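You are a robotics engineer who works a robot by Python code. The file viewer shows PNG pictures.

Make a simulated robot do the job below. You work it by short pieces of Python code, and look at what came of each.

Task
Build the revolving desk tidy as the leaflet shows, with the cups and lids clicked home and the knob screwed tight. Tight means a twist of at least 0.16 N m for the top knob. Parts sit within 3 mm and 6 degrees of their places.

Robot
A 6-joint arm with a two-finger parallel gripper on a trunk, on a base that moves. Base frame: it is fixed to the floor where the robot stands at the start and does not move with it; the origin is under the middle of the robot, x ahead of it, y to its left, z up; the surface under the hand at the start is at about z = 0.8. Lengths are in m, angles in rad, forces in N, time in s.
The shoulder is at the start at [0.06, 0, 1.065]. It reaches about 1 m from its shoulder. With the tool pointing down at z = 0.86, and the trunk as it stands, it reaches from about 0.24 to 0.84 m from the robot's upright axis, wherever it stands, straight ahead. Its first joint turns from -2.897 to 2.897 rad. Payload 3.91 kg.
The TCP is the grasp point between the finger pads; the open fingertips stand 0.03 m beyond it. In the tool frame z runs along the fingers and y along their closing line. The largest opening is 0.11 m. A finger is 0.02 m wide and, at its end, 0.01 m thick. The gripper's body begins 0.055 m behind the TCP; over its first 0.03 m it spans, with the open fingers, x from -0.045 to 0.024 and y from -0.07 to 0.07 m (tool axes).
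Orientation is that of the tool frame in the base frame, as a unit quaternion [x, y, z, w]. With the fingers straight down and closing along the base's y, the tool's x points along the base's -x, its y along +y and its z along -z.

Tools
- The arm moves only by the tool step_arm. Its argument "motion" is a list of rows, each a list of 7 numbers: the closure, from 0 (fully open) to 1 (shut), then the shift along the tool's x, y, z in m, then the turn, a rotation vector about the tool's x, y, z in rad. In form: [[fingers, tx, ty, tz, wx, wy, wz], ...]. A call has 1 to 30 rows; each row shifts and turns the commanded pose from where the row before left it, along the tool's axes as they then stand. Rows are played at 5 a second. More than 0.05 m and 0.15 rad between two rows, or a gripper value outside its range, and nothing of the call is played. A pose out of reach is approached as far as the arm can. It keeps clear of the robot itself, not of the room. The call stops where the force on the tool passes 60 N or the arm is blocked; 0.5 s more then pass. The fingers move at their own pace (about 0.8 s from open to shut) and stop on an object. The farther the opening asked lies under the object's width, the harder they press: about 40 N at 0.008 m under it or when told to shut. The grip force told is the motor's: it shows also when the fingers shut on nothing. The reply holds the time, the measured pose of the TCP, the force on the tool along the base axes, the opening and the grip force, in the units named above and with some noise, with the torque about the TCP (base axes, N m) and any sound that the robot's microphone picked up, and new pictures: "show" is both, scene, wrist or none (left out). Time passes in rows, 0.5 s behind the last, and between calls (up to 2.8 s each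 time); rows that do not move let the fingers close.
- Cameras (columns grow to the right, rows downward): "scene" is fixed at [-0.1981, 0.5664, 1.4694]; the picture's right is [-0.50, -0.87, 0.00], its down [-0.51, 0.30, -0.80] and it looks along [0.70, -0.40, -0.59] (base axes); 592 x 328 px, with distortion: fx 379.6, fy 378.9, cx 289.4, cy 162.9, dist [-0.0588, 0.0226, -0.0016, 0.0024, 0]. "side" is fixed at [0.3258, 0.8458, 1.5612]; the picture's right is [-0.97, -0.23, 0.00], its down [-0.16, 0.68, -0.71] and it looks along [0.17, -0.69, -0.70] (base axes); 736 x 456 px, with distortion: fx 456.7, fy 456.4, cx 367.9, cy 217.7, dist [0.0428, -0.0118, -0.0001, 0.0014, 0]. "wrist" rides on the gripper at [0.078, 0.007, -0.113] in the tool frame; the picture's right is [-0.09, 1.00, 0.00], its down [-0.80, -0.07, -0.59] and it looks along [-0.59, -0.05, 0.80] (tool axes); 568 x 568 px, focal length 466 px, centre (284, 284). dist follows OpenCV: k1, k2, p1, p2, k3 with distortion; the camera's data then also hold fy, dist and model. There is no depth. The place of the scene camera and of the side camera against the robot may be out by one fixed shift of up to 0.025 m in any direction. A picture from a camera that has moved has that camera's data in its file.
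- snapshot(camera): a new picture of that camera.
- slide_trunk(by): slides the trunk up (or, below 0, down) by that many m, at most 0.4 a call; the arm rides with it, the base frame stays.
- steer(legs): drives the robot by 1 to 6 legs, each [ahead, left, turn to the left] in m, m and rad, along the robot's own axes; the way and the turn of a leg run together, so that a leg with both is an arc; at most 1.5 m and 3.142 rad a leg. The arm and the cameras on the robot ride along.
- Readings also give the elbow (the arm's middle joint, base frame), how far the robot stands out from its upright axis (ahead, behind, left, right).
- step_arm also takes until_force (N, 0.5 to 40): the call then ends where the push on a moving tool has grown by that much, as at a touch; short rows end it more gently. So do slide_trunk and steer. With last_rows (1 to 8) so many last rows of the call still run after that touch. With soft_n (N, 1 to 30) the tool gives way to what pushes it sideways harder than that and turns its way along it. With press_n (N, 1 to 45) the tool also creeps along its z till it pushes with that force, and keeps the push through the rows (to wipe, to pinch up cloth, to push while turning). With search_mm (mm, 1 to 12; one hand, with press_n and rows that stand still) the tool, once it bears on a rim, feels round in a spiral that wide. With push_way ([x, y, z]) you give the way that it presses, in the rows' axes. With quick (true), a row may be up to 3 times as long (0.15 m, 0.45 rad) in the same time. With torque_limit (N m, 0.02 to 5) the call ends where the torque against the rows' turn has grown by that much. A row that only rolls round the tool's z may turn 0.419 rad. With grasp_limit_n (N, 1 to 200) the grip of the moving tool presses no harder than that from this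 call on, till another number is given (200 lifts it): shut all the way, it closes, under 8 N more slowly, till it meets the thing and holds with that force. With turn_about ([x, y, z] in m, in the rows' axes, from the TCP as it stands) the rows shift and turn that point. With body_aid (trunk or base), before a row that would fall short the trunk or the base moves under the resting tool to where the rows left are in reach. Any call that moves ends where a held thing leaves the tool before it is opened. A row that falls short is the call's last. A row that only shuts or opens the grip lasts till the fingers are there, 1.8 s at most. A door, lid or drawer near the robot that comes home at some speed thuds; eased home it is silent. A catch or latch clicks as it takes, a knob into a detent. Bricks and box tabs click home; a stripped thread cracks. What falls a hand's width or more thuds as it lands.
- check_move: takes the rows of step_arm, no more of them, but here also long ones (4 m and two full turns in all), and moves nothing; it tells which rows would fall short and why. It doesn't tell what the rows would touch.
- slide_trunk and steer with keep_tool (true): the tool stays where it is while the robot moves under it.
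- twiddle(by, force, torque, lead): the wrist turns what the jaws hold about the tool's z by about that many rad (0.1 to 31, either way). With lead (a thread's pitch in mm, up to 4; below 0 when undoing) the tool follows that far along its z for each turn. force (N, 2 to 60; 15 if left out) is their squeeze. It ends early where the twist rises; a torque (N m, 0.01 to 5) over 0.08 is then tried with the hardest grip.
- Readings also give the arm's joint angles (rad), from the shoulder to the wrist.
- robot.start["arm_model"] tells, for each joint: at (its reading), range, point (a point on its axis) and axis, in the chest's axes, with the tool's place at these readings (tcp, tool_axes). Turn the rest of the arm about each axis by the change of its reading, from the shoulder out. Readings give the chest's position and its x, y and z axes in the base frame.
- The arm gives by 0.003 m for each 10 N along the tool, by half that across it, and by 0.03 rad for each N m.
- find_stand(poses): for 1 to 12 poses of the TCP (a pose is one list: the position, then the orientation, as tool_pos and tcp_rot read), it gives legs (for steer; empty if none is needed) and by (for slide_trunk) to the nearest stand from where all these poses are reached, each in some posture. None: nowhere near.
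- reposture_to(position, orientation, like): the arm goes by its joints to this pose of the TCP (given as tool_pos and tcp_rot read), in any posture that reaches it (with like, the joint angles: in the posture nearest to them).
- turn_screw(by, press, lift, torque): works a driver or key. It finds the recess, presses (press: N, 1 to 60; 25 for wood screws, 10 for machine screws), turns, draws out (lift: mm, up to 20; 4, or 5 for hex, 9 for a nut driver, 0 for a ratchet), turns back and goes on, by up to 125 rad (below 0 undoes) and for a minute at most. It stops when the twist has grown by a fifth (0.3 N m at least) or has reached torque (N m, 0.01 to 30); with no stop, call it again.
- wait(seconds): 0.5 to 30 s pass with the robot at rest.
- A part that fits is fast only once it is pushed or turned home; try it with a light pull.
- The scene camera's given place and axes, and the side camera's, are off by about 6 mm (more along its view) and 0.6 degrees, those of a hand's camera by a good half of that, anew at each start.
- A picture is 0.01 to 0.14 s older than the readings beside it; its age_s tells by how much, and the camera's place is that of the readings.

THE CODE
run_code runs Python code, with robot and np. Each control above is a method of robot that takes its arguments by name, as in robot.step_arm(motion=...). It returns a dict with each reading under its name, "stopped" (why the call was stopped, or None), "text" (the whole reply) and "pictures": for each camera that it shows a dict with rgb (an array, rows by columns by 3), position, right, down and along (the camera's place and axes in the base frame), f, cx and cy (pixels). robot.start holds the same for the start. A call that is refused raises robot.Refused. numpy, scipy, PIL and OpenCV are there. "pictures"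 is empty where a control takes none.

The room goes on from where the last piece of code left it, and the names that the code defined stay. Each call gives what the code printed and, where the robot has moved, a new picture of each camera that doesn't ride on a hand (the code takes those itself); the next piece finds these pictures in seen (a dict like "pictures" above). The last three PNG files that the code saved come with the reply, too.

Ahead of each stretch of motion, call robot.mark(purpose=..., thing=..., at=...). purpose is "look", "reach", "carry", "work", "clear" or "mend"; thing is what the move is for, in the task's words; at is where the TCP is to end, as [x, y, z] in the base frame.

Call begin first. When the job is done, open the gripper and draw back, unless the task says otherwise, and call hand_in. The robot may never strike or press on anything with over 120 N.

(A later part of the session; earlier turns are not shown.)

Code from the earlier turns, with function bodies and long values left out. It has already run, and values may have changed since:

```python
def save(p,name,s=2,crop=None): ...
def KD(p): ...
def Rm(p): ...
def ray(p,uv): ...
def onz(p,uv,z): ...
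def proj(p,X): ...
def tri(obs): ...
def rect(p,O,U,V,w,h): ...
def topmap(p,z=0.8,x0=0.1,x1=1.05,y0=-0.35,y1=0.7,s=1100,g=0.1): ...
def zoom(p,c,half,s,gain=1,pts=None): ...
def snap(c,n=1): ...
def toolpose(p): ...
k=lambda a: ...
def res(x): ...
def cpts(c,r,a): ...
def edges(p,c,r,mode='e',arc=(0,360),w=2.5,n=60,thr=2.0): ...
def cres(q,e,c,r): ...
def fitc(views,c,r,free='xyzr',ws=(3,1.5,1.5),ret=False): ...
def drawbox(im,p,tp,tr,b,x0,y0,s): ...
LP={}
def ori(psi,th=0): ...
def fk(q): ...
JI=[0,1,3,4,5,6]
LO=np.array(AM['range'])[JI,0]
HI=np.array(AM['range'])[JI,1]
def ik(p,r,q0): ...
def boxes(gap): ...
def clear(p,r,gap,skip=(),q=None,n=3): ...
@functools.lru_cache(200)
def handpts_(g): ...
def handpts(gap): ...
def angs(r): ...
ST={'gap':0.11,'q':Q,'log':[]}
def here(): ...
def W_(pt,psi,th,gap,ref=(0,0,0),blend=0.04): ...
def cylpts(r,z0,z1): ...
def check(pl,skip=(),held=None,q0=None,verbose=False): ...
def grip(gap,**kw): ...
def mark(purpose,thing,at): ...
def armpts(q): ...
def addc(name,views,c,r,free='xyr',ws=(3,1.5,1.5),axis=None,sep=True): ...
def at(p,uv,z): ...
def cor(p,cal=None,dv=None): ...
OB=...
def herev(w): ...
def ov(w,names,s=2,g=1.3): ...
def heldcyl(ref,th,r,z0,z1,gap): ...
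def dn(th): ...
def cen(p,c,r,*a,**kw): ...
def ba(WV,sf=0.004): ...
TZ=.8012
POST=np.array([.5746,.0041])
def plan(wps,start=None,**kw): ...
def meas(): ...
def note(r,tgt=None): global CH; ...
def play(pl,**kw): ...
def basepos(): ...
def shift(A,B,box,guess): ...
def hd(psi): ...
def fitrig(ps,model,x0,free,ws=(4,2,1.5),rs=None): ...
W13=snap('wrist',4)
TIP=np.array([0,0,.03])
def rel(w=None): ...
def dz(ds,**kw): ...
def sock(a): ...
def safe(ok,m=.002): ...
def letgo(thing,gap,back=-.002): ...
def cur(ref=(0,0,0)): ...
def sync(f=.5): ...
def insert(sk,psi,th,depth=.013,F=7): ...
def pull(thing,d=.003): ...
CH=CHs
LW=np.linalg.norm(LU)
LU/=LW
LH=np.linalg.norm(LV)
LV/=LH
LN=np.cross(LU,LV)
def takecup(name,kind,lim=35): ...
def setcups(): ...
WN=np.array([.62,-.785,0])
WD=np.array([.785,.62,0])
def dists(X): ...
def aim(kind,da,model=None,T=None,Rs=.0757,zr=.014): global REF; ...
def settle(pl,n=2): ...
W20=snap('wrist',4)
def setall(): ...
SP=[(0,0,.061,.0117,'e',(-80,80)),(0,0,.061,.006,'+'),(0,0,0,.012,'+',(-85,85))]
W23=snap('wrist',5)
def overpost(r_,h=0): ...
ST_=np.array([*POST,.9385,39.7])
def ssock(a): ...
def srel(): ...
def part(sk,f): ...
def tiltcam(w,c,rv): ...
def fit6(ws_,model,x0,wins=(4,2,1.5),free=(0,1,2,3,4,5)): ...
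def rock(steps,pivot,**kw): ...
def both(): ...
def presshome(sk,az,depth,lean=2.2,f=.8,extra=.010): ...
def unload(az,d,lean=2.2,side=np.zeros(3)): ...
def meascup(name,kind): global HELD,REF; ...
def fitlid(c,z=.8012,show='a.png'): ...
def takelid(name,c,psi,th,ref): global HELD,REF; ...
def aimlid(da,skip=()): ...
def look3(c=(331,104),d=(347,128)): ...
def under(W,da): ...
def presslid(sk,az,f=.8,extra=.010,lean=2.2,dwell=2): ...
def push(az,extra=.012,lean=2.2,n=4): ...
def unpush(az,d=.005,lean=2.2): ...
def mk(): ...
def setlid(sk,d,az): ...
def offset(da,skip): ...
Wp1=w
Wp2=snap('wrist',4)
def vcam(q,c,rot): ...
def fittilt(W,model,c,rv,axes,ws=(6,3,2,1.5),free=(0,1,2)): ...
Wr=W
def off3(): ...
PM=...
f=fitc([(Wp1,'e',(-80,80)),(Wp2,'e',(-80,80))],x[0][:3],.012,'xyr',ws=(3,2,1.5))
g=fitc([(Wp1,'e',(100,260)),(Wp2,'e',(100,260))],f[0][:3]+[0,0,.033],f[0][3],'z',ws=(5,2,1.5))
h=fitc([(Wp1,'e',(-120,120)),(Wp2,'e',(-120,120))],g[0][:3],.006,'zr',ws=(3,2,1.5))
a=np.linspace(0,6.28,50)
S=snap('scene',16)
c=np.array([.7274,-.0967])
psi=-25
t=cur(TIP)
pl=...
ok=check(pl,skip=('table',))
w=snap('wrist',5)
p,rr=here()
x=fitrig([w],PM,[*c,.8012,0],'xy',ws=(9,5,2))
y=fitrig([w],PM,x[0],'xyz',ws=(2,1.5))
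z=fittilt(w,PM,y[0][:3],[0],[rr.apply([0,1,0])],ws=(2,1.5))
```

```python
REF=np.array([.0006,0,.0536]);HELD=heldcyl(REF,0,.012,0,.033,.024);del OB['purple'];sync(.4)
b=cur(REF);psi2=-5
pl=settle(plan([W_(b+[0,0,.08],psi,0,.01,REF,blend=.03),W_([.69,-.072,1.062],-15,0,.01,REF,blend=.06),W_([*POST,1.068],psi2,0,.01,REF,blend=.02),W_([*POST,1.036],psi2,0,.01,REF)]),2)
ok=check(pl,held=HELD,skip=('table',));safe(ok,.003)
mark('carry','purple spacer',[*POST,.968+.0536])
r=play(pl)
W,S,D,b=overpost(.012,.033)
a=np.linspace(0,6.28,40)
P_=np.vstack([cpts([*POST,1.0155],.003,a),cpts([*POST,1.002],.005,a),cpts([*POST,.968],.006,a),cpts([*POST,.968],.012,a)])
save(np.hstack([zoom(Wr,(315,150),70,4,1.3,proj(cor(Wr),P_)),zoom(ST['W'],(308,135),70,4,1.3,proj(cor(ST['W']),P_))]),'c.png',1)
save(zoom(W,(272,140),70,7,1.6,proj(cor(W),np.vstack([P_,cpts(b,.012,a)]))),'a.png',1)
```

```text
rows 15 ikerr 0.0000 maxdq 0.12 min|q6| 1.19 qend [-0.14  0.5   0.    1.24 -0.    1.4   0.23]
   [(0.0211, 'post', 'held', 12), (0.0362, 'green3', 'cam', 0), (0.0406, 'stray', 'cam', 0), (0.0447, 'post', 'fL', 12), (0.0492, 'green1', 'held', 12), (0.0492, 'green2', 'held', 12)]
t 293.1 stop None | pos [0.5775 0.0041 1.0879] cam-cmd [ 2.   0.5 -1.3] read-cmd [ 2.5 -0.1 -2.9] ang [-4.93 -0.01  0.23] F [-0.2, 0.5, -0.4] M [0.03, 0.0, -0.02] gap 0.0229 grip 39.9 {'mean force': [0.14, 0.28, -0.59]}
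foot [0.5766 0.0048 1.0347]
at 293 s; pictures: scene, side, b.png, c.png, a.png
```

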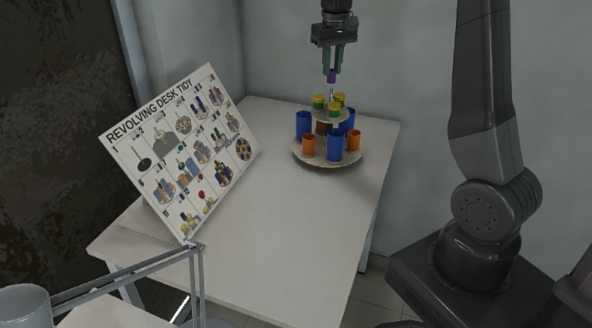

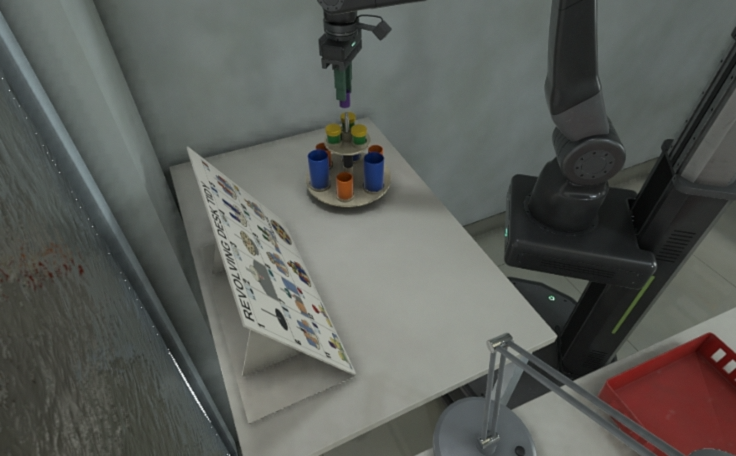

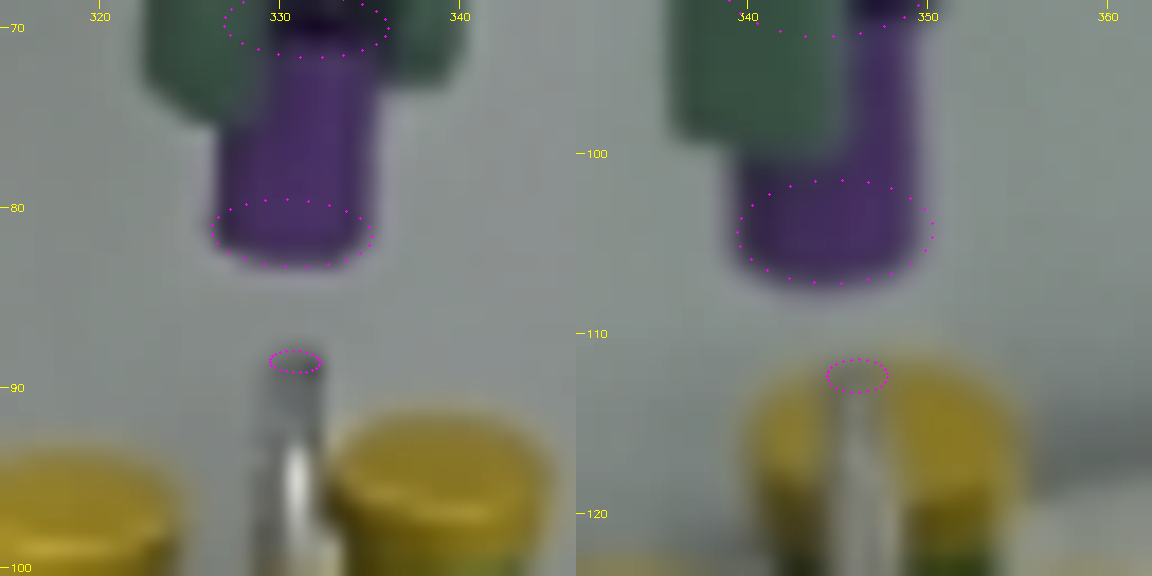

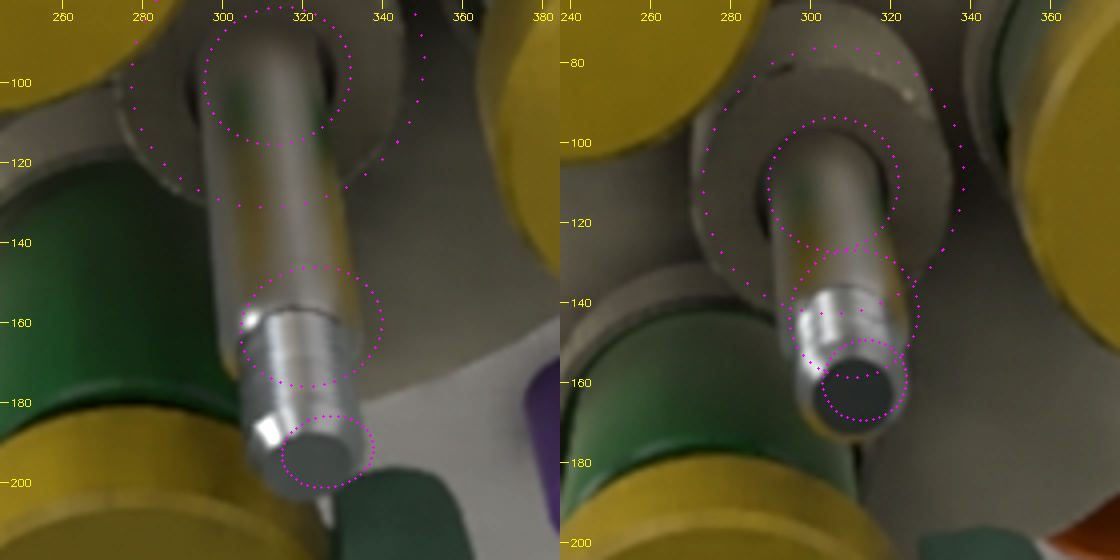

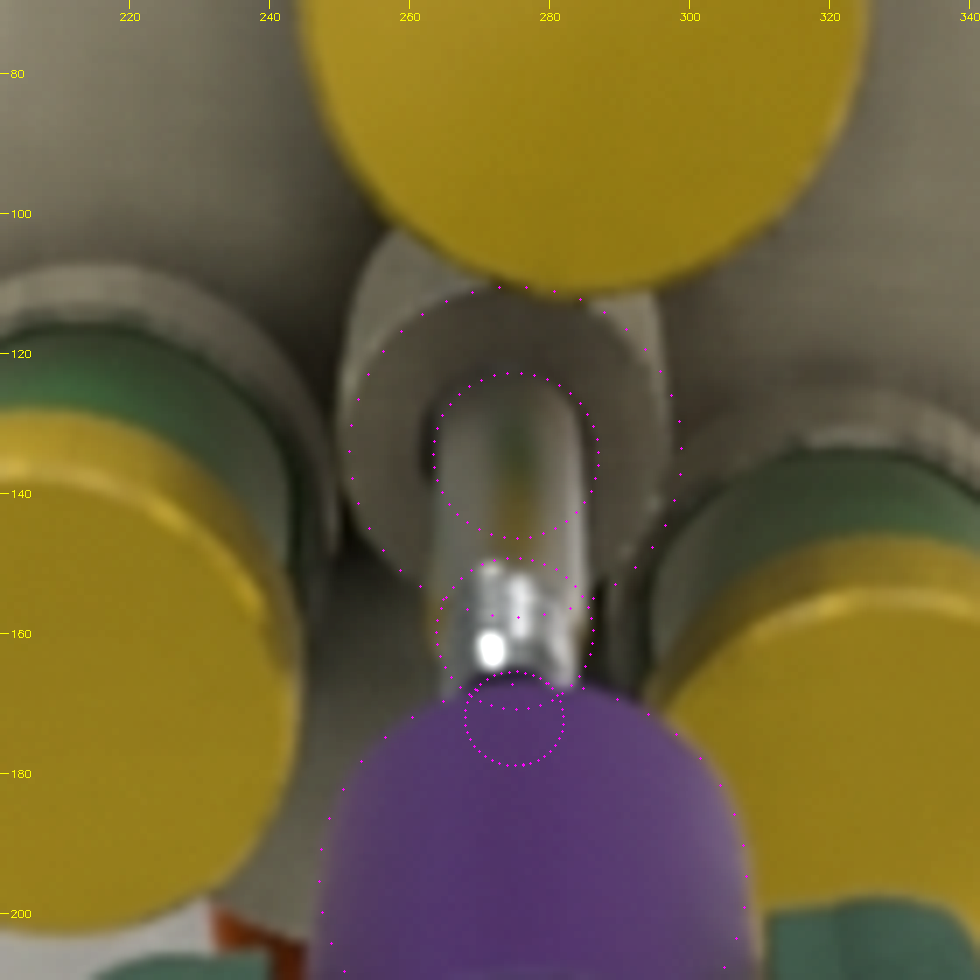

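```python
Wq=W;ST['PC']=here()[0]
r=dz([[-.0017,-.0009,-.004],-.006,-.005,-.004,-.004,-.004],until_force=5)
W,S,D,b=overpost(.012,.033)
save(zoom(W,(272,150),70,7,1.6,proj(cor(W),np.vstack([P_,cpts(b,.012,a)]))),'a.png',1)
```

```text
t 294.7 stop None | pos [0.5741 0.0031 1.0635] cam-cmd [-1.1  0.4  2.7] read-cmd [-1.7 -1.3  1. ] ang [-4.97  0.04  0.3 ] F [0.2, -0.5, 0.5] M [0.02, -0.01, -0.02] gap 0.0229 grip 39.6 {}
foot [0.5739 0.0044 1.0103]
at 295 s; pictures: scene, side, b.png, a.png
```

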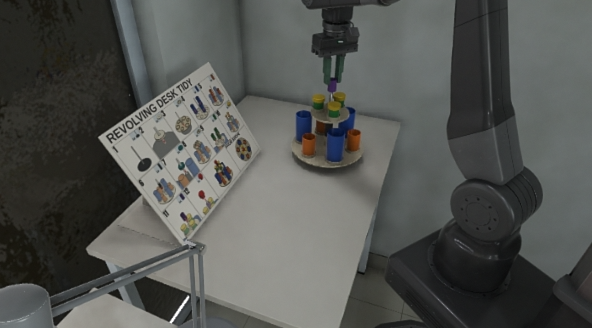

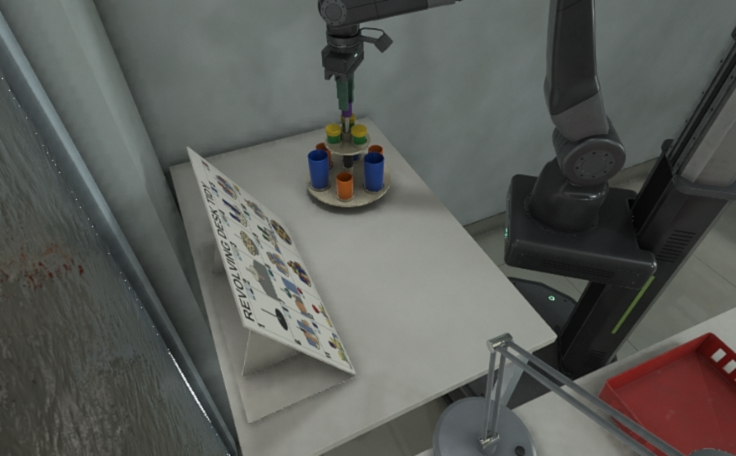

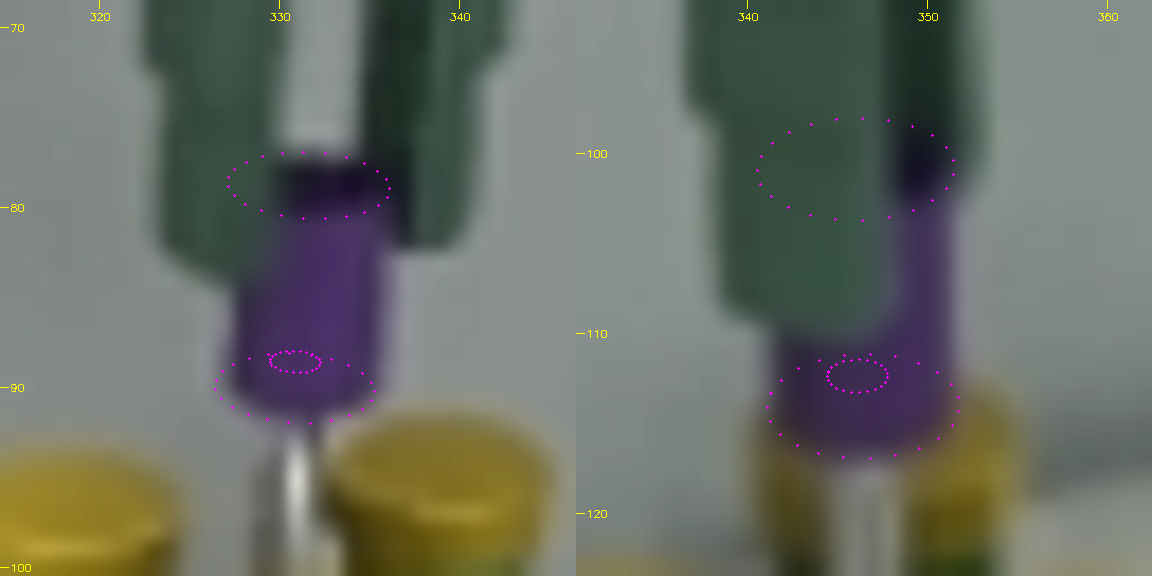

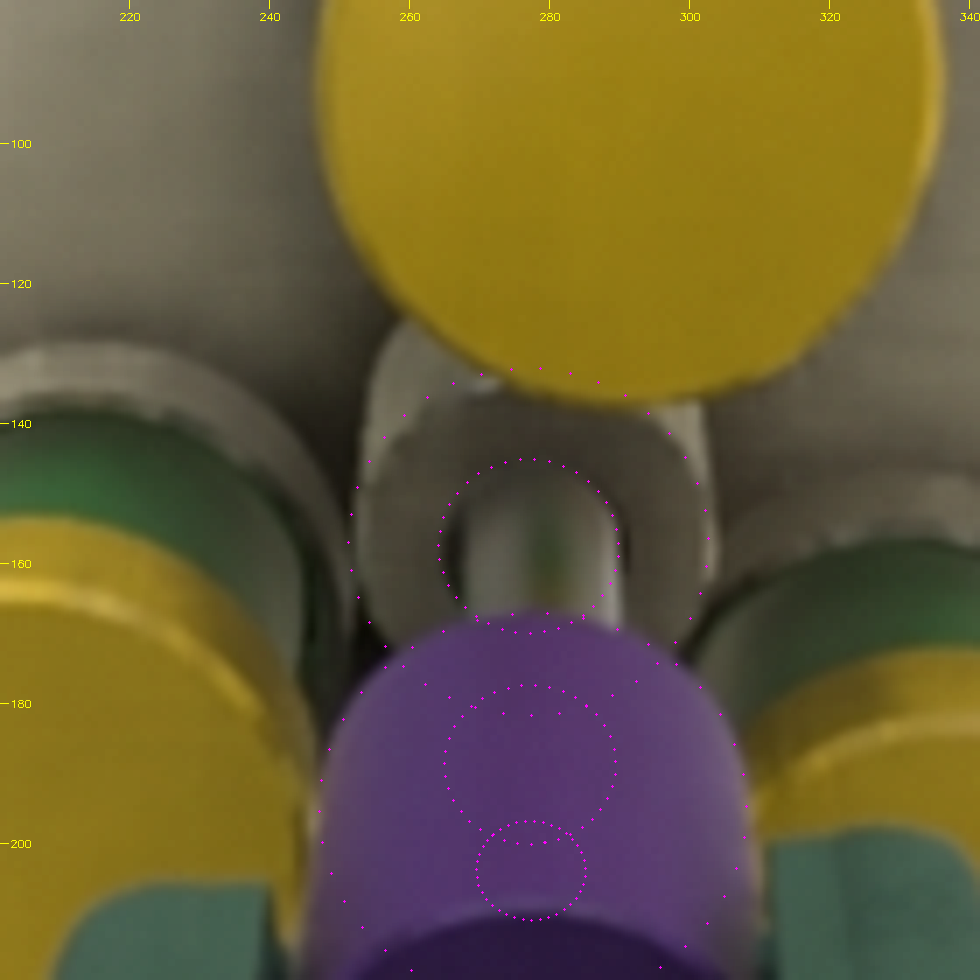

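```python
r=dz([[.0008,.0003,-.001],-.002,-.002,-.002,-.002,-.003,-.005,-.005,-.005,-.005,-.004,-.003,-.0015,-.001],until_force=5)
print('foot',meas()+ST['RC'].apply(REF))
W=snap('wrist',5);save(zoom(W,(278,200),130,3,1.5),'a.png',1)
```

```text
t 297.7 stop None | pos [0.5746 0.0032 1.0224] cam-cmd [-1.8 -1.1  3. ] read-cmd [-1.7 -0.1  1.4] ang [-5.08  0.33  0.21] F [-2.4, 1.6, 1.0] M [0.03, 0.02, 0.02] gap 0.0229 grip 40.4 {}
foot [0.574  0.0033 0.9688]
at 298 s; pictures: scene, side, a.png
```

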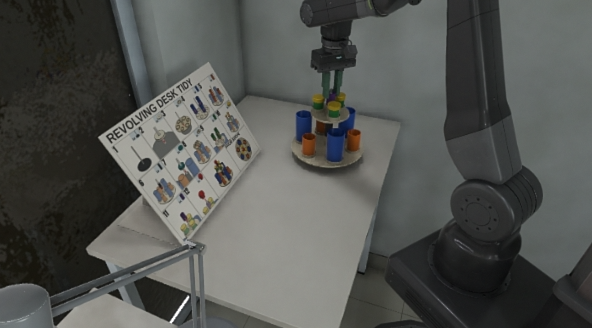

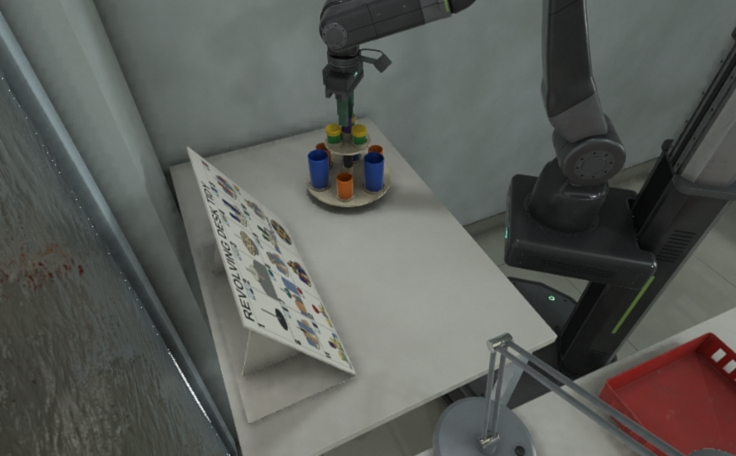

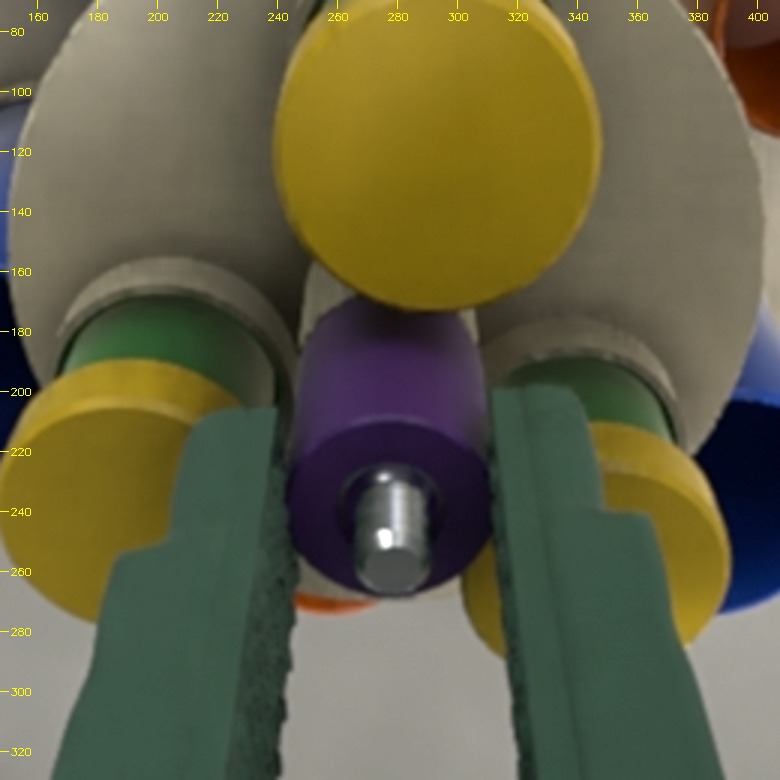

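```python
mark('clear','purple spacer',meas()+[0,0,.05])
ST['gap']=.04;r=dz([-.0006,0]);sync(.7)
OB['purple']=[*POST,.0122,.968,1.002]
W=snap('wrist',5);Wt=W;save(zoom(W,(278,200),130,3,1.5),'a.png',1)
K=np.array([.8285,.22,.816])
for k,v in list(globals().items()):
    if isinstance(v,dict) and 'rgb' in v and v.get('cam')=='wrist':
        q=cor(v);uv=proj(q,K[None])[0]
        if (K-q['position'])@q['along']>0 and 0<uv[0]<568 and 0<uv[1]<350:print(k,uv.round(),q['position'])
```

```text
t 298.4 stop None | pos [0.5763 0.0018 1.022 ] cam-cmd [-0.1 -2.3  3. ] read-cmd [ 0.2 -1.7  1.7] ang [-5.01  0.18  0.3 ] F [0.1, -0.2, 0.1] M [0.01, -0.02, 0.02] gap 0.0398 grip 0.1 {}
W5 [376. 155.] [ 0.4361 -0.0405  1.1244]
W6 [376. 157.] [ 0.435  -0.0407  1.1236]
W7 [385. 181.] [ 0.4409 -0.0432  1.0817]
W8 [388. 205.] [ 0.4379 -0.0442  1.0521]
W9 [406. 344.] [ 0.4373 -0.0411  0.8947]
W12 [382. 150.] [ 0.4392 -0.0441  1.1098]
W13 [405. 321.] [ 0.4385 -0.0422  0.9147]
W [555. 330.] [0.4956 0.0158 1.1366]
W20 [451. 102.] [0.7275 0.0845 0.9626]
W23 [337. 150.] [ 0.4443 -0.0614  1.136 ]
W26 [525. 305.] [0.4947 0.0161 1.1868]
W29 [437. 318.] [0.5033 0.0071 1.1114]
W30 [557. 332.] [0.4628 0.0358 1.15  ]
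Wq [522. 289.] [0.497  0.0187 1.2029]
Wt [555. 330.] [0.4956 0.0158 1.1366]
at 298 s; pictures: scene, side, a.png
```

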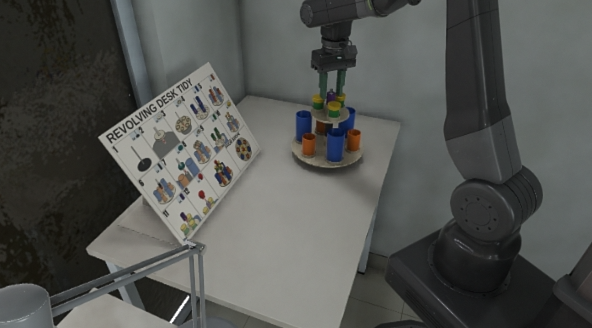

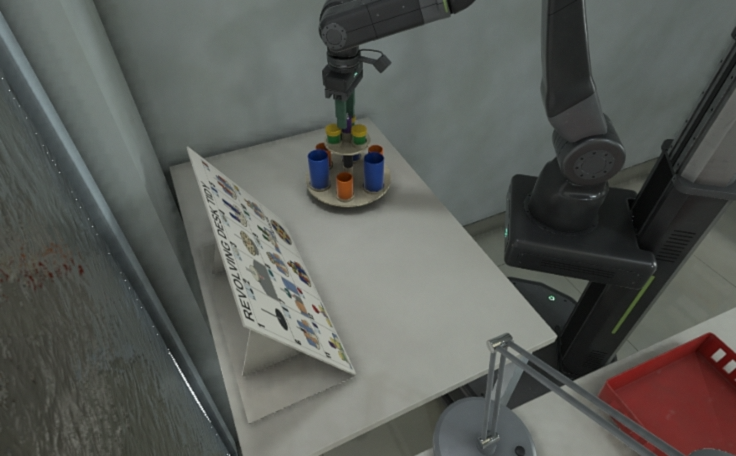

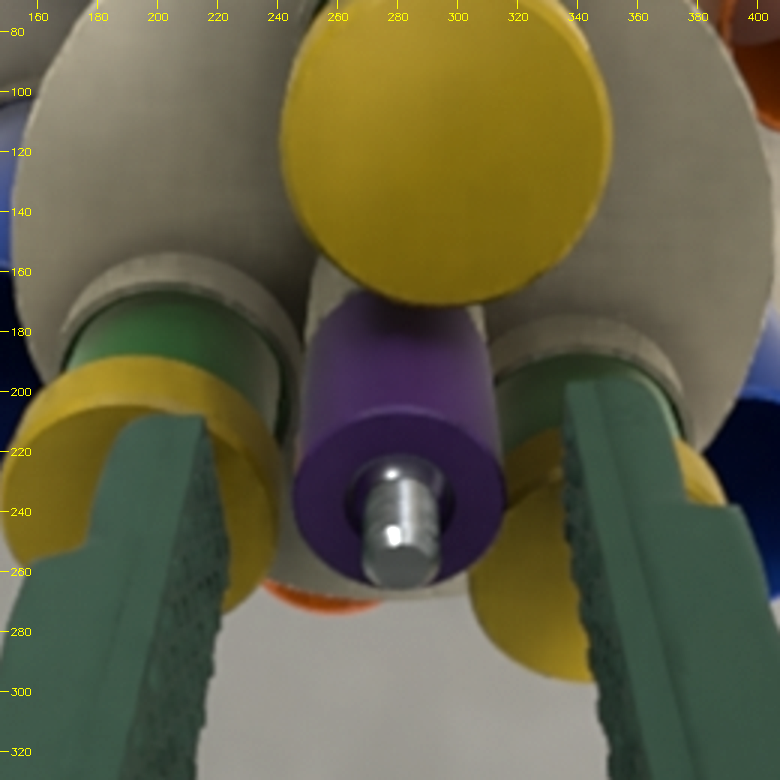

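```python
print(WN,WD,JI,LO,HI)
print(robot.start['arm_model'])
save(np.hstack([W20['rgb'],W23['rgb']]),'a.png',1)
save(np.hstack([zoom(W20,(451,102),70,4,1.3),zoom(W13,(405,321),28,10,1.3)]),'b.png',1)
```

```text
[ 0.62  -0.785  0.   ] [0.785 0.62  0.   ] [0, 1, 3, 4, 5, 6] [-2.8623 -1.4661  0.0349 -2.8623 -2.0071 -3.002 ] [2.8623 2.0595 2.6529 2.8623 2.0071 3.002 ]
{'at': [-1.02922, 0.38327, 0.0, 1.48964, 0.0, 1.26885, 1.02922], 'range': [[-2.86234, 2.86234], [-1.46608, 2.05949], [0.0, 0.0], [0.03491, 2.6529], [-2.86234, 2.86234], [-2.00713, 2.00713], [-3.00197, 3.00197]], 'point': [[0.0598, -0.001, -0.1799], [0.0597, -0.0012, 0.0001], [0.0846, 0.04, 0.1198], [0.1186, 0.0964, 0.4178], [0.1676, 0.178, 0.3359], [0.3439, 0.3448, 0.2633], [0.3439, 0.3449, 0.1933]], 'axis': [[0.0002, 0.0011, -1.0], [-0.8569, 0.5154, 0.0004], [0.0, 0.0, 0.0], [-0.8569, 0.5154, 0.0004], [0.4922, 0.8185, -0.2965], [-0.8569, 0.5154, 0.0003], [0.0003, 0.001, -1.0]], 'slides': [False, False, False, False, False, False, False], 'tcp': [0.344, 0.345, 0.0583], 'tool_axes': [[-1.0, -0.0001, -0.0003], [-0.0001, 1.0, 0.001], [0.0003, 0.001, -1.0]]}
at 298 s; pictures: a.png, b.png
```

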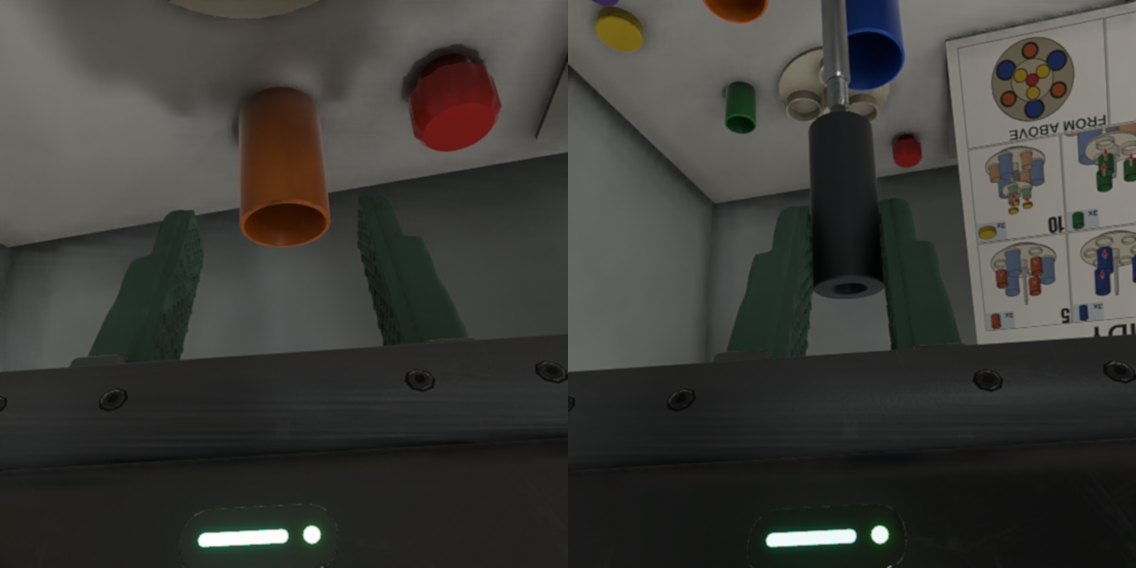

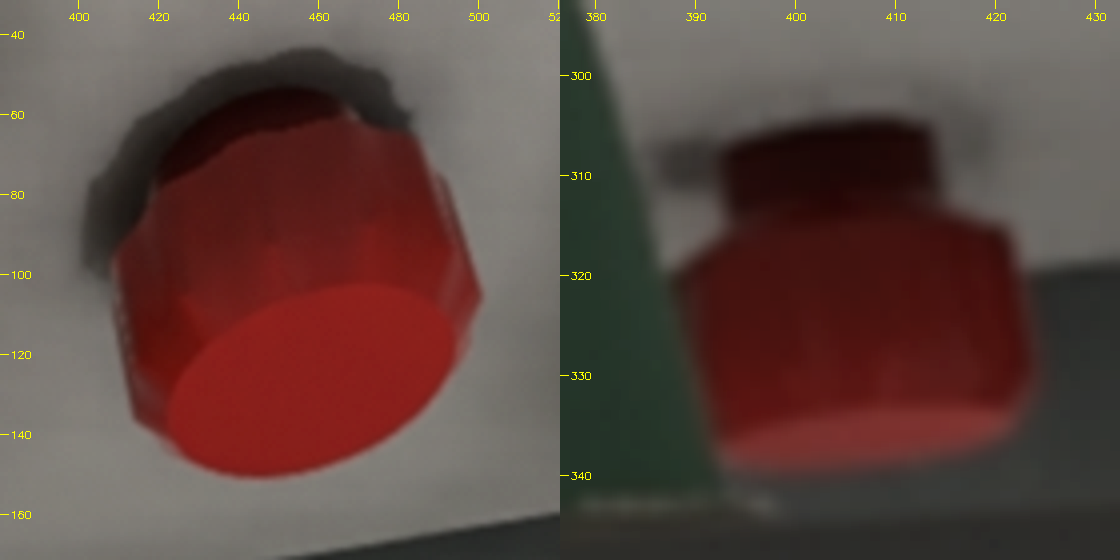

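```python
print({k:np.round(v,3) for k,v in LP.items()},LW,LH,CH)
q20=cor(W20);print('strut foot',at(q20,(537,138),TZ),at(q20,(566,58),TZ))
GK=np.array([0,0,.021])
for th in (0,10,15,20,25,30,35):
    for psi in (20,40,55,70,85,100,120):
        r_=ori(psi,th);p_=np.array([.8285,.22,.818])-r_.apply(GK);q,e=ik(p_,r_,ST['q'])
        o=clear(p_,r_,.048,('table','knob'),q,n=2)
        if o[0][0]>0 or th==0:print(th,psi,'e %.3f'%e,q.round(2)[[0,1,3,4,5,6]],o)
import matplotlib;matplotlib.use('Agg')
```

```text
{'TL': array([0.542, 0.594, 1.066]), 'TR': array([0.805, 0.266, 1.065]), 'lamp': array([0.222, 0.508, 1.018]), 'BL': array([0.426, 0.496, 0.807]), 'BR': array([0.669, 0.179, 0.819])} 0.4203565618017306 0.3001688312047615 [ 0.0016 -0.0004  1.0034]
Traceback (most recent call last):
  File "code127", line 2, in <module>
    q20=cor(W20);print('strut foot',at(q20,(537,138),TZ),at(q20,(566,58),TZ))
                                    ~~^^^^^^^^^^^^^^^^^^
  File "code13", line 11, in at
    def at(p,uv,z):return onz(cor(p),uv,z)
                              ~~~^^^
  File "code14", line 3, in cor
    c=(cal or CAL)[p['cam']];q=dict(p);M=Rm(p)
                   ~^^^^^^^
KeyError: 'cam'
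at 298 s; pictures: none, as the robot has not moved
```

```python
print('strut foot',at(W20,(537,138),TZ),at(W20,(566,58),TZ))
GK=np.array([0,0,.021])
for th in (0,10,15,20,25,30,35):
    for psi in (20,40,55,70,85,100,120):
        r_=ori(psi,th);p_=np.array([.8285,.22,.818])-r_.apply(GK);q,e=ik(p_,r_,ST['q'])
        o=clear(p_,r_,.048,('table','knob'),q,n=2)
        if o[0][0]>0 or th==0:print(th,psi,'e %.3f'%e,q.round(2)[[0,1,3,4,5,6]],o)
K=np.array([.8285,.22,.818]);Y=K-LP['TL'];print('knob in leaflet frame',Y@LU-LW,Y@LV,Y@LN,LU,LV,LN)
```

```text
strut foot [0.8396 0.2948 0.8012] [0.8002 0.2615 0.8012]
0 20 e 0.007 [-0.36  1.5   0.03 -0.    1.59  0.01] [(-0.0485, 'leaflet', 'arm'), (0.0052, 'leaflet', 'brk')]
0 40 e 0.007 [-0.36  1.5   0.03 -0.    1.59 -0.33] [(-0.0485, 'leaflet', 'arm'), (0.0114, 'leaflet', 'wrist')]
0 55 e 0.007 [-0.36  1.5   0.03 -0.    1.59 -0.6 ] [(-0.0485, 'leaflet', 'arm'), (0.0114, 'leaflet', 'wrist')]
0 70 e 0.007 [-0.36  1.5   0.03 -0.    1.59 -0.86] [(-0.0485, 'leaflet', 'arm'), (0.0114, 'leaflet', 'wrist')]
0 85 e 0.007 [-0.36  1.5   0.03 -0.    1.59 -1.12] [(-0.0485, 'leaflet', 'arm'), (0.0114, 'leaflet', 'wrist')]
0 100 e 0.007 [-0.36  1.5   0.03 -0.    1.59 -1.38] [(-0.0485, 'leaflet', 'arm'), (0.0114, 'leaflet', 'wrist')]
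0 120 e 0.007 [-0.36  1.5   0.03 -0.    1.59 -1.73] [(-0.0485, 'leaflet', 'arm'), (0.0114, 'leaflet', 'wrist')]
20 85 e 0.000 [-0.27  1.41  0.22  0.33  1.4  -1.25] [(0.0026, 'leaflet', 'arm'), (0.0236, 'leaflet', 'body')]
20 100 e 0.003 [-0.26  1.49  0.03  0.35  1.58 -1.47] [(0.0073, 'leaflet', 'arm'), (0.031, 'leaflet', 'rail')]
20 120 e 0.025 [-0.27  1.49  0.03  0.34  1.65 -1.8 ] [(0.0033, 'leaflet', 'arm'), (0.0293, 'backwall', 'rail')]
25 55 e 0.000 [-0.28  1.26  0.57  0.32  0.99 -0.81] [(0.0026, 'leaflet', 'arm'), (0.0079, 'leaflet', 'body')]
25 70 e 0.000 [-0.26  1.31  0.44  0.39  1.16 -1.08] [(0.0113, 'leaflet', 'arm'), (0.0166, 'leaflet', 'body')]
25 85 e 0.000 [-0.24  1.39  0.26  0.42  1.36 -1.3 ] [(0.0209, 'leaflet', 'arm'), (0.0251, 'leaflet', 'rail')]
25 100 e 0.003 [-0.24  1.5   0.03  0.43  1.58 -1.5 ] [(0.0256, 'leaflet', 'arm'), (0.036, 'leaflet', 'rail')]
25 120 e 0.030 [-0.24  1.5   0.03  0.42  1.67 -1.81] [(0.0202, 'leaflet', 'arm'), (0.0303, 'backwall', 'rail')]
30 55 e 0.000 [-0.26  1.24  0.63  0.42  0.9  -0.9 ] [(0.0076, 'leaflet', 'body'), (0.0158, 'leaflet', 'arm')]
30 70 e 0.000 [-0.24  1.3   0.49  0.49  1.1  -1.15] [(0.02, 'leaflet', 'body'), (0.0273, 'leaflet', 'arm')]
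30 85 e 0.000 [-0.22  1.38  0.29  0.51  1.33 -1.36] [(0.0281, 'leaflet', 'rail'), (0.0388, 'leaflet', 'arm')]
30 100 e 0.004 [-0.21  1.5   0.03  0.52  1.58 -1.52] [(0.0353, 'green2', 'arm'), (0.0401, 'leaflet', 'rail')]
30 120 e 0.035 [-0.22  1.5   0.03  0.5   1.69 -1.82] [(0.0313, 'backwall', 'rail'), (0.0365, 'leaflet', 'arm')]
35 55 e 0.000 [-0.24  1.22  0.68  0.53  0.83 -1.  ] [(0.0086, 'leaflet', 'body'), (0.0287, 'leaflet', 'arm')]
35 70 e 0.000 [-0.21  1.29  0.53  0.59  1.06 -1.24] [(0.0201, 'leaflet', 'rail'), (0.0429, 'leaflet', 'arm')]
35 85 e 0.000 [-0.19  1.38  0.31  0.61  1.31 -1.41] [(0.0317, 'leaflet', 'rail'), (0.0493, 'green2', 'arm')]
35 100 e 0.004 [-0.19  1.51  0.03  0.61  1.58 -1.55] [(0.0223, 'green2', 'arm'), (0.0399, 'stray', 'arm')]
35 120 e 0.041 [-0.2   1.51  0.03  0.58  1.7  -1.83] [(0.0276, 'green2', 'arm'), (0.0323, 'backwall', 'rail')]
knob in leaflet frame 0.05070212658576362 0.21841664331694927 0.1158878873657408 [ 0.6246 -0.781  -0.0015] [-0.3947 -0.314  -0.8635] [ 0.6739  0.5399 -0.5043]
at 298 s; pictures: none, as the robot has not moved
```

```python
psi,th=78,30;zk=ori(psi,th).apply([0,0,1]);t=cur(TIP)
pl=settle(plan([W_(t+[0,0,.055],-5,0,.04,TIP,blend=.02),W_([.68,.025,1.045],25,10,.05,TIP,blend=.05),W_(K-zk*.135,psi,th,.052,GK,blend=.06),W_(K-zk*.035,psi,th,.052,GK)]),1)
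ok=check(pl,skip=('table',),verbose=True)
_,_,P,A=fk(pl['q']);print(P)
print(robot.check_move(motion=pl['rows']+[[.5,0,0,.035,0,0,0]])['text'][:400])
# preview of the arm's end posture in the fixed cameras
S=snap('scene',2);D=snap('side',2);p_,r_,g_=pl['poses'][-1];H,N=handpts(.052);q_,e=ik(p_+zk*.035,r_,pl['q'])
X=np.vstack([(p_+zk*.035+r_.apply(H))[::6],armpts(q_)])
save(np.hstack([zoom(S,(290,130),130,2.2,1.2,proj(cor(S),X)),zoom(D,(300,180),160,1.7875,1.2,proj(cor(D),X))]),'a.png',1)
```

```text
0 [0.5763 0.0025 1.0344] [-0.14  0.55  0.    1.33 -0.    1.26  0.22] (0.0068, 'purple', 'fR')
1 [0.5782 0.0029 1.0664] [-0.14  0.53  0.    1.27 -0.    1.34  0.21] (0.0252, 'post', 'fR')
2 [0.5982 0.007  1.0758] [-0.14  0.55  0.    1.21 -0.01  1.34  0.11] (0.0356, 'post', 'fL')
3 [0.619  0.0112 1.0754] [-0.14  0.58  0.    1.17 -0.    1.32  0.  ] (0.0482, 'post', 'fL')
4 [0.6396 0.0159 1.0746] [-0.14  0.61  0.    1.12  0.01  1.3  -0.11] (0.0579, 'green2', 'fR')
5 [0.6594 0.0223 1.0712] [-0.14  0.64  0.    1.08  0.03  1.28 -0.23] (0.0617, 'green2', 'fR')
6 [0.6781 0.0308 1.0649] [-0.14  0.68  0.    1.04  0.06  1.25 -0.34] (0.0685, 'green2', 'fR')
7 [0.6955 0.0416 1.0554] [-0.14  0.71  0.    1.    0.1   1.23 -0.46] (0.0776, 'green2', 'fR')
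8 [0.7116 0.0548 1.0424] [-0.14  0.75  0.    0.96  0.14  1.2  -0.58] (0.0896, 'green2', 'fR')
9 [0.7272 0.0686 1.0285] [-0.15  0.8   0.    0.92  0.2   1.18 -0.69] (0.0948, 'blue1', 'fR')
10 [0.7428 0.0824 1.0147] [-0.15  0.85  0.    0.87  0.25  1.18 -0.82] (0.0972, 'blue1', 'fR')
11 [0.7585 0.0962 1.0008] [-0.14  0.9   0.    0.81  0.31  1.19 -0.93] (0.0914, 'leaflet', 'fR')
12 [0.7741 0.11   0.9869] [-0.14  0.96  0.    0.73  0.37  1.22 -1.05] (0.075, 'leaflet', 'fR')
13 [0.7897 0.1249 0.9709] [-0.14  1.03  0.    0.64  0.42  1.26 -1.15] (0.0602, 'leaflet', 'fR')
14 [0.8045 0.1428 0.9483] [-0.15  1.11  0.    0.54  0.47  1.3  -1.23] (0.0493, 'leaflet', 'fR')
15 [0.8153 0.1626 0.9189] [-0.17  1.19  0.    0.47  0.5   1.31 -1.28] (0.0468, 'leaflet', 'fR2')
16 [0.8198 0.179  0.8907] [-0.19  1.24  0.    0.44  0.5   1.28 -1.28] (0.0345, 'leaflet', 'rail')
17 [0.8219 0.1889 0.8731] [-0.2   1.27  0.    0.43  0.5   1.26 -1.28] (0.0217, 'knob', 'fR')
18 [0.8227 0.1926 0.8665] [-0.2   1.28  0.    0.42  0.5   1.25 -1.28] (0.016, 'knob', 'fR')
19 [0.8227 0.1926 0.8665] [-0.2   1.28  0.    0.42  0.5   1.25 -1.28] (0.016, 'knob', 'fR')
rows 20 ikerr 0.0000 maxdq 0.12 min|q6| 1.18 qend [-0.2   1.28  0.    0.42  0.5   1.25 -1.28]
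   [(0.0068, 'purple', 'fR', 0), (0.0136, 'post', 'fR', 0), (0.016, 'knob', 'fR', 18), (0.0174, 'green2', 'fR', 0), (0.0174, 'green3', 'fL', 0), (0.0197, 'green1', 'fR', 0)]
[[ 0.0614 -0.0014  0.8235]
 [ 0.0613 -0.0016  1.0035]
 [ 0.1825  0.0233  1.0401]
 [ 0.4514  0.0784  1.1736]
 [ 0.5564  0.1001  1.1084]
 [ 0.8013  0.0923  1.044 ]
 [ 0.8086  0.1265  0.9834]]
every row is in reach
at 298 s; pictures: scene, side, a.png
```

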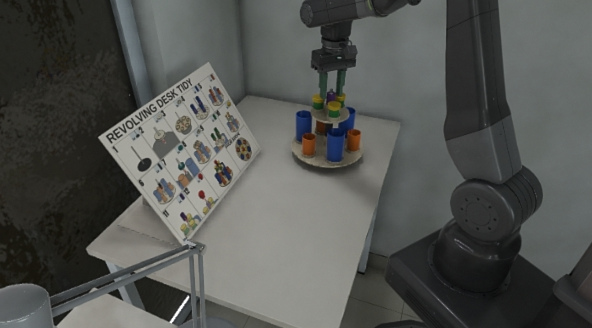

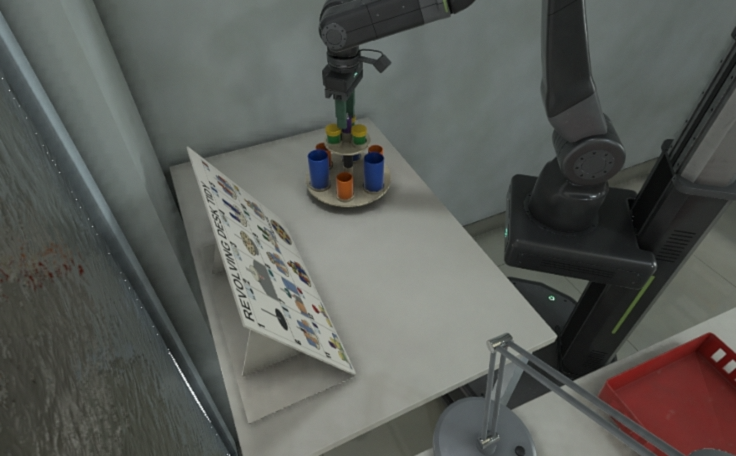

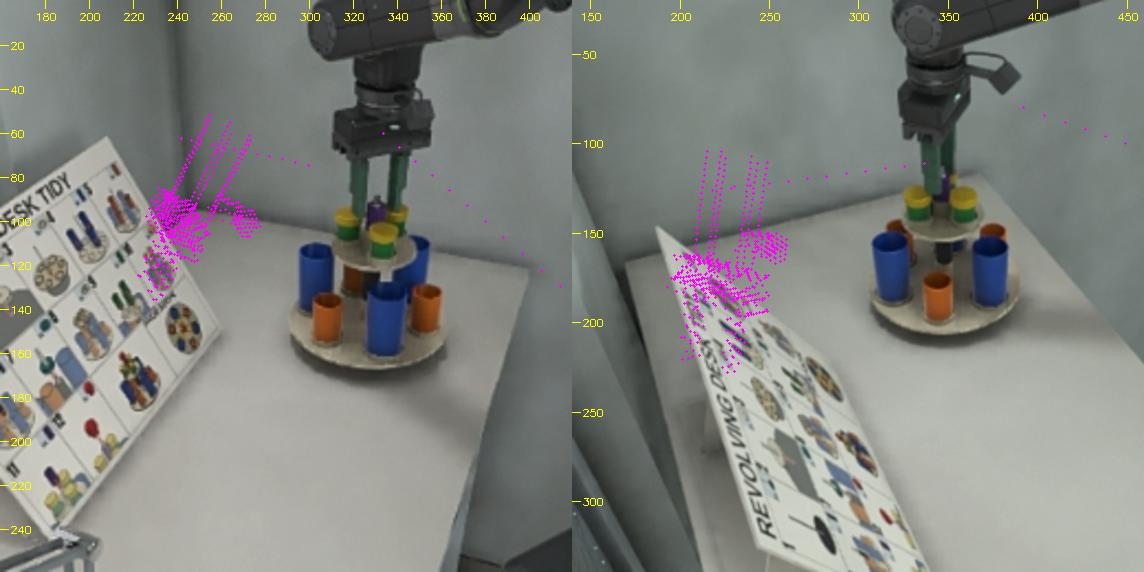

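```python
mark('reach','red knob',K-ori(psi,th).apply(GK))
r=play(pl)
Wk=snap('wrist',6);p,rr=here()
f=fitc([(Wk,'e',(-180,180))],[.8285,.22,.8305],.014,'xy',ws=(8,4,2));print(f);f2=fitc([(Wk,'e',(-180,180))],f[0][:3],.014,'xyr',ws=(3,2));print(f2)
f3=fitc([(Wk,'e',(-180,180)),(W20,'e',(-180,180))],f[0][:3],.014,'xyzr',ws=(4,2,2));print(f3)
print('grip pt',p+rr.apply(GK+[0,0,.035]))
k=f2[0][:3]
save(Wk['rgb'],'b.png',1)
save(zoom(Wk,(275,160),70,6,1.5,proj(cor(Wk),np.vstack([cpts(k,f2[0][3],a),cpts([*k[:2],TZ],.01,a),cpts([*k[:2],.810],.0168,a),cpts([*k[:2],.826],.0168,a)]))),'a.png',1)
```

```text
t 302.8 stop None | pos [0.8226 0.1953 0.8651] cam-cmd [ 0.   2.4 -1.4] read-cmd [-0.2  3.3 -2.2] ang [78.09 30.35  0.02] F [-0.4, -0.3, 0.3] M [0.04, 0.02, 0.03] gap 0.0508 grip 0.1 {}
(array([0.8263, 0.2195, 0.8305, 0.014 ]), 0.23, 56)
(array([0.8263, 0.2194, 0.8305, 0.0139]), 0.18, 56)
(array([0.8265, 0.2201, 0.8301, 0.014 ]), 0.2, 78)
grip pt [0.8285 0.2227 0.8168]
at 303 s; pictures: scene, side, b.png, a.png
```

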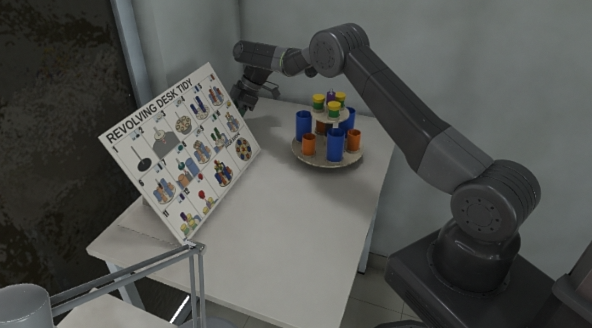

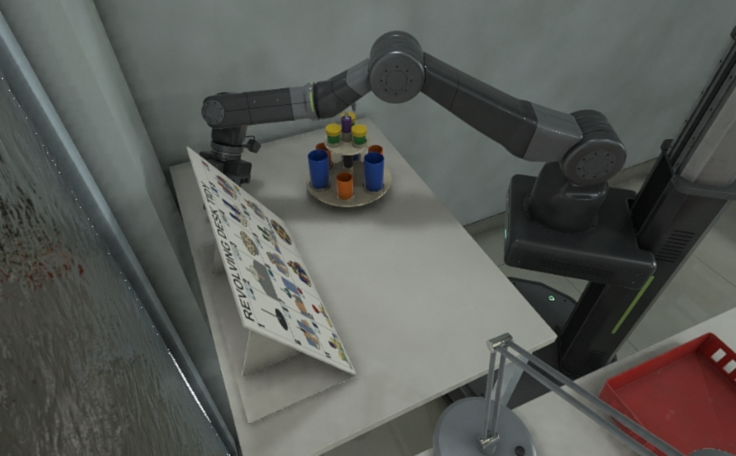

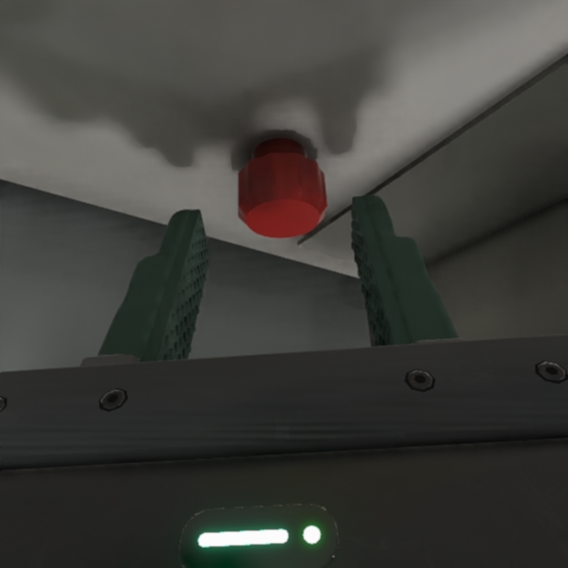

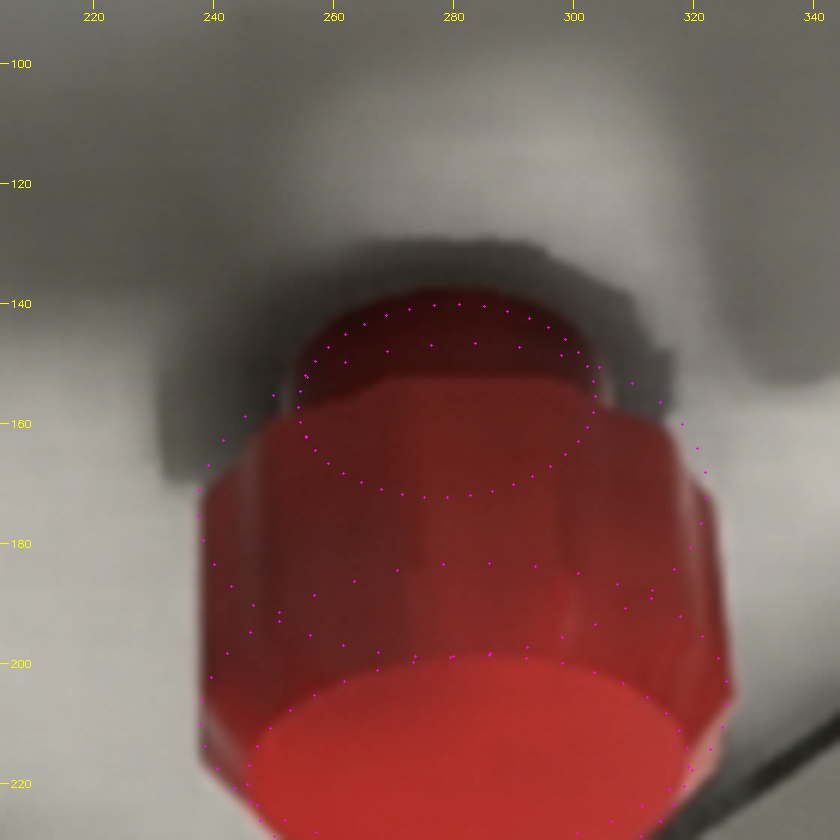

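```python
n=fitc([(Wk,(0,1,1),(-80,80))],[.826,.218,TZ],.01,'xyr',ws=(5,2,1.5));print('neck',n)
t=fitc([(Wk,'e',(-180,180))],[*n[0][:2],.8315],.014,'zr',ws=(3,2,1.5));print('top',t)
HK=t[0][2]-TZ
KM=[(0,0,HK,t[0][3],'e',(-180,180)),(0,0,0,n[0][3],(0,1,1),(-80,80))]
K=np.r_[n[0][:2],.819];OB['knob'][:2]=list(K[:2])
sync(.6)
pl=plan([W_(K+[0,0,.0005],psi,th,.047,GK)],v=.01)
ok=check(pl,skip=('table',));safe(ok,.003)
r=play(pl,until_force=5)
w=snap('wrist',5);p,rr=here();x=fitrig([w],KM,[*K[:2],TZ,0],'xy',ws=(9,5,2));y=fitrig([w],KM,x[0],'xyz',ws=(2,1.5));print(x,y)
print('knob centre in tool',rr.inv().apply(x[0][:3]+[0,0,.018]-p),rr.inv().apply(y[0][:3]+[0,0,.018]-p))
save(zoom(w,(278,240),110,4,1.5,proj(cor(w),fitrig.pts)),'a.png',1)
```

```text
neck (array([0.8261, 0.2182, 0.8012, 0.0104]), 0.19, 60)
top (array([0.8261, 0.2182, 0.8312, 0.0138]), 0.19, 58)
rows 6 ikerr 0.0000 maxdq 0.01 min|q6| 1.21 qend [-0.22  1.33  0.    0.42  0.51  1.21 -1.28]
   [(0.0066, 'knob', 'fR', 4), (0.021, 'leaflet', 'rail', 3), (0.0601, 'backwall', 'fL', 5), (0.0718, 'green2', 'arm', 5), (0.0767, 'post', 'arm', 5)]
t 304.8 stop None | pos [0.8225 0.2069 0.8377] cam-cmd [-1.  -0.7  0.5] read-cmd [-1.9 -1.  -1.3] ang [78.03 30.22  0.09] F [0.1, -0.4, 0.3] M [0.01, -0.01, 0.01] gap 0.0477 grip 0.0 {}
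(array([0.8268, 0.2182, 0.8012, 0.    , 0.    ]), 0.19, 117) (array([0.8268, 0.2182, 0.8012, 0.    , 0.    ]), 0.18, 115)
knob centre in tool [-0.0004 -0.0016  0.0222] [-0.0004 -0.0016  0.0222]
at 305 s; pictures: scene, side, a.png
```

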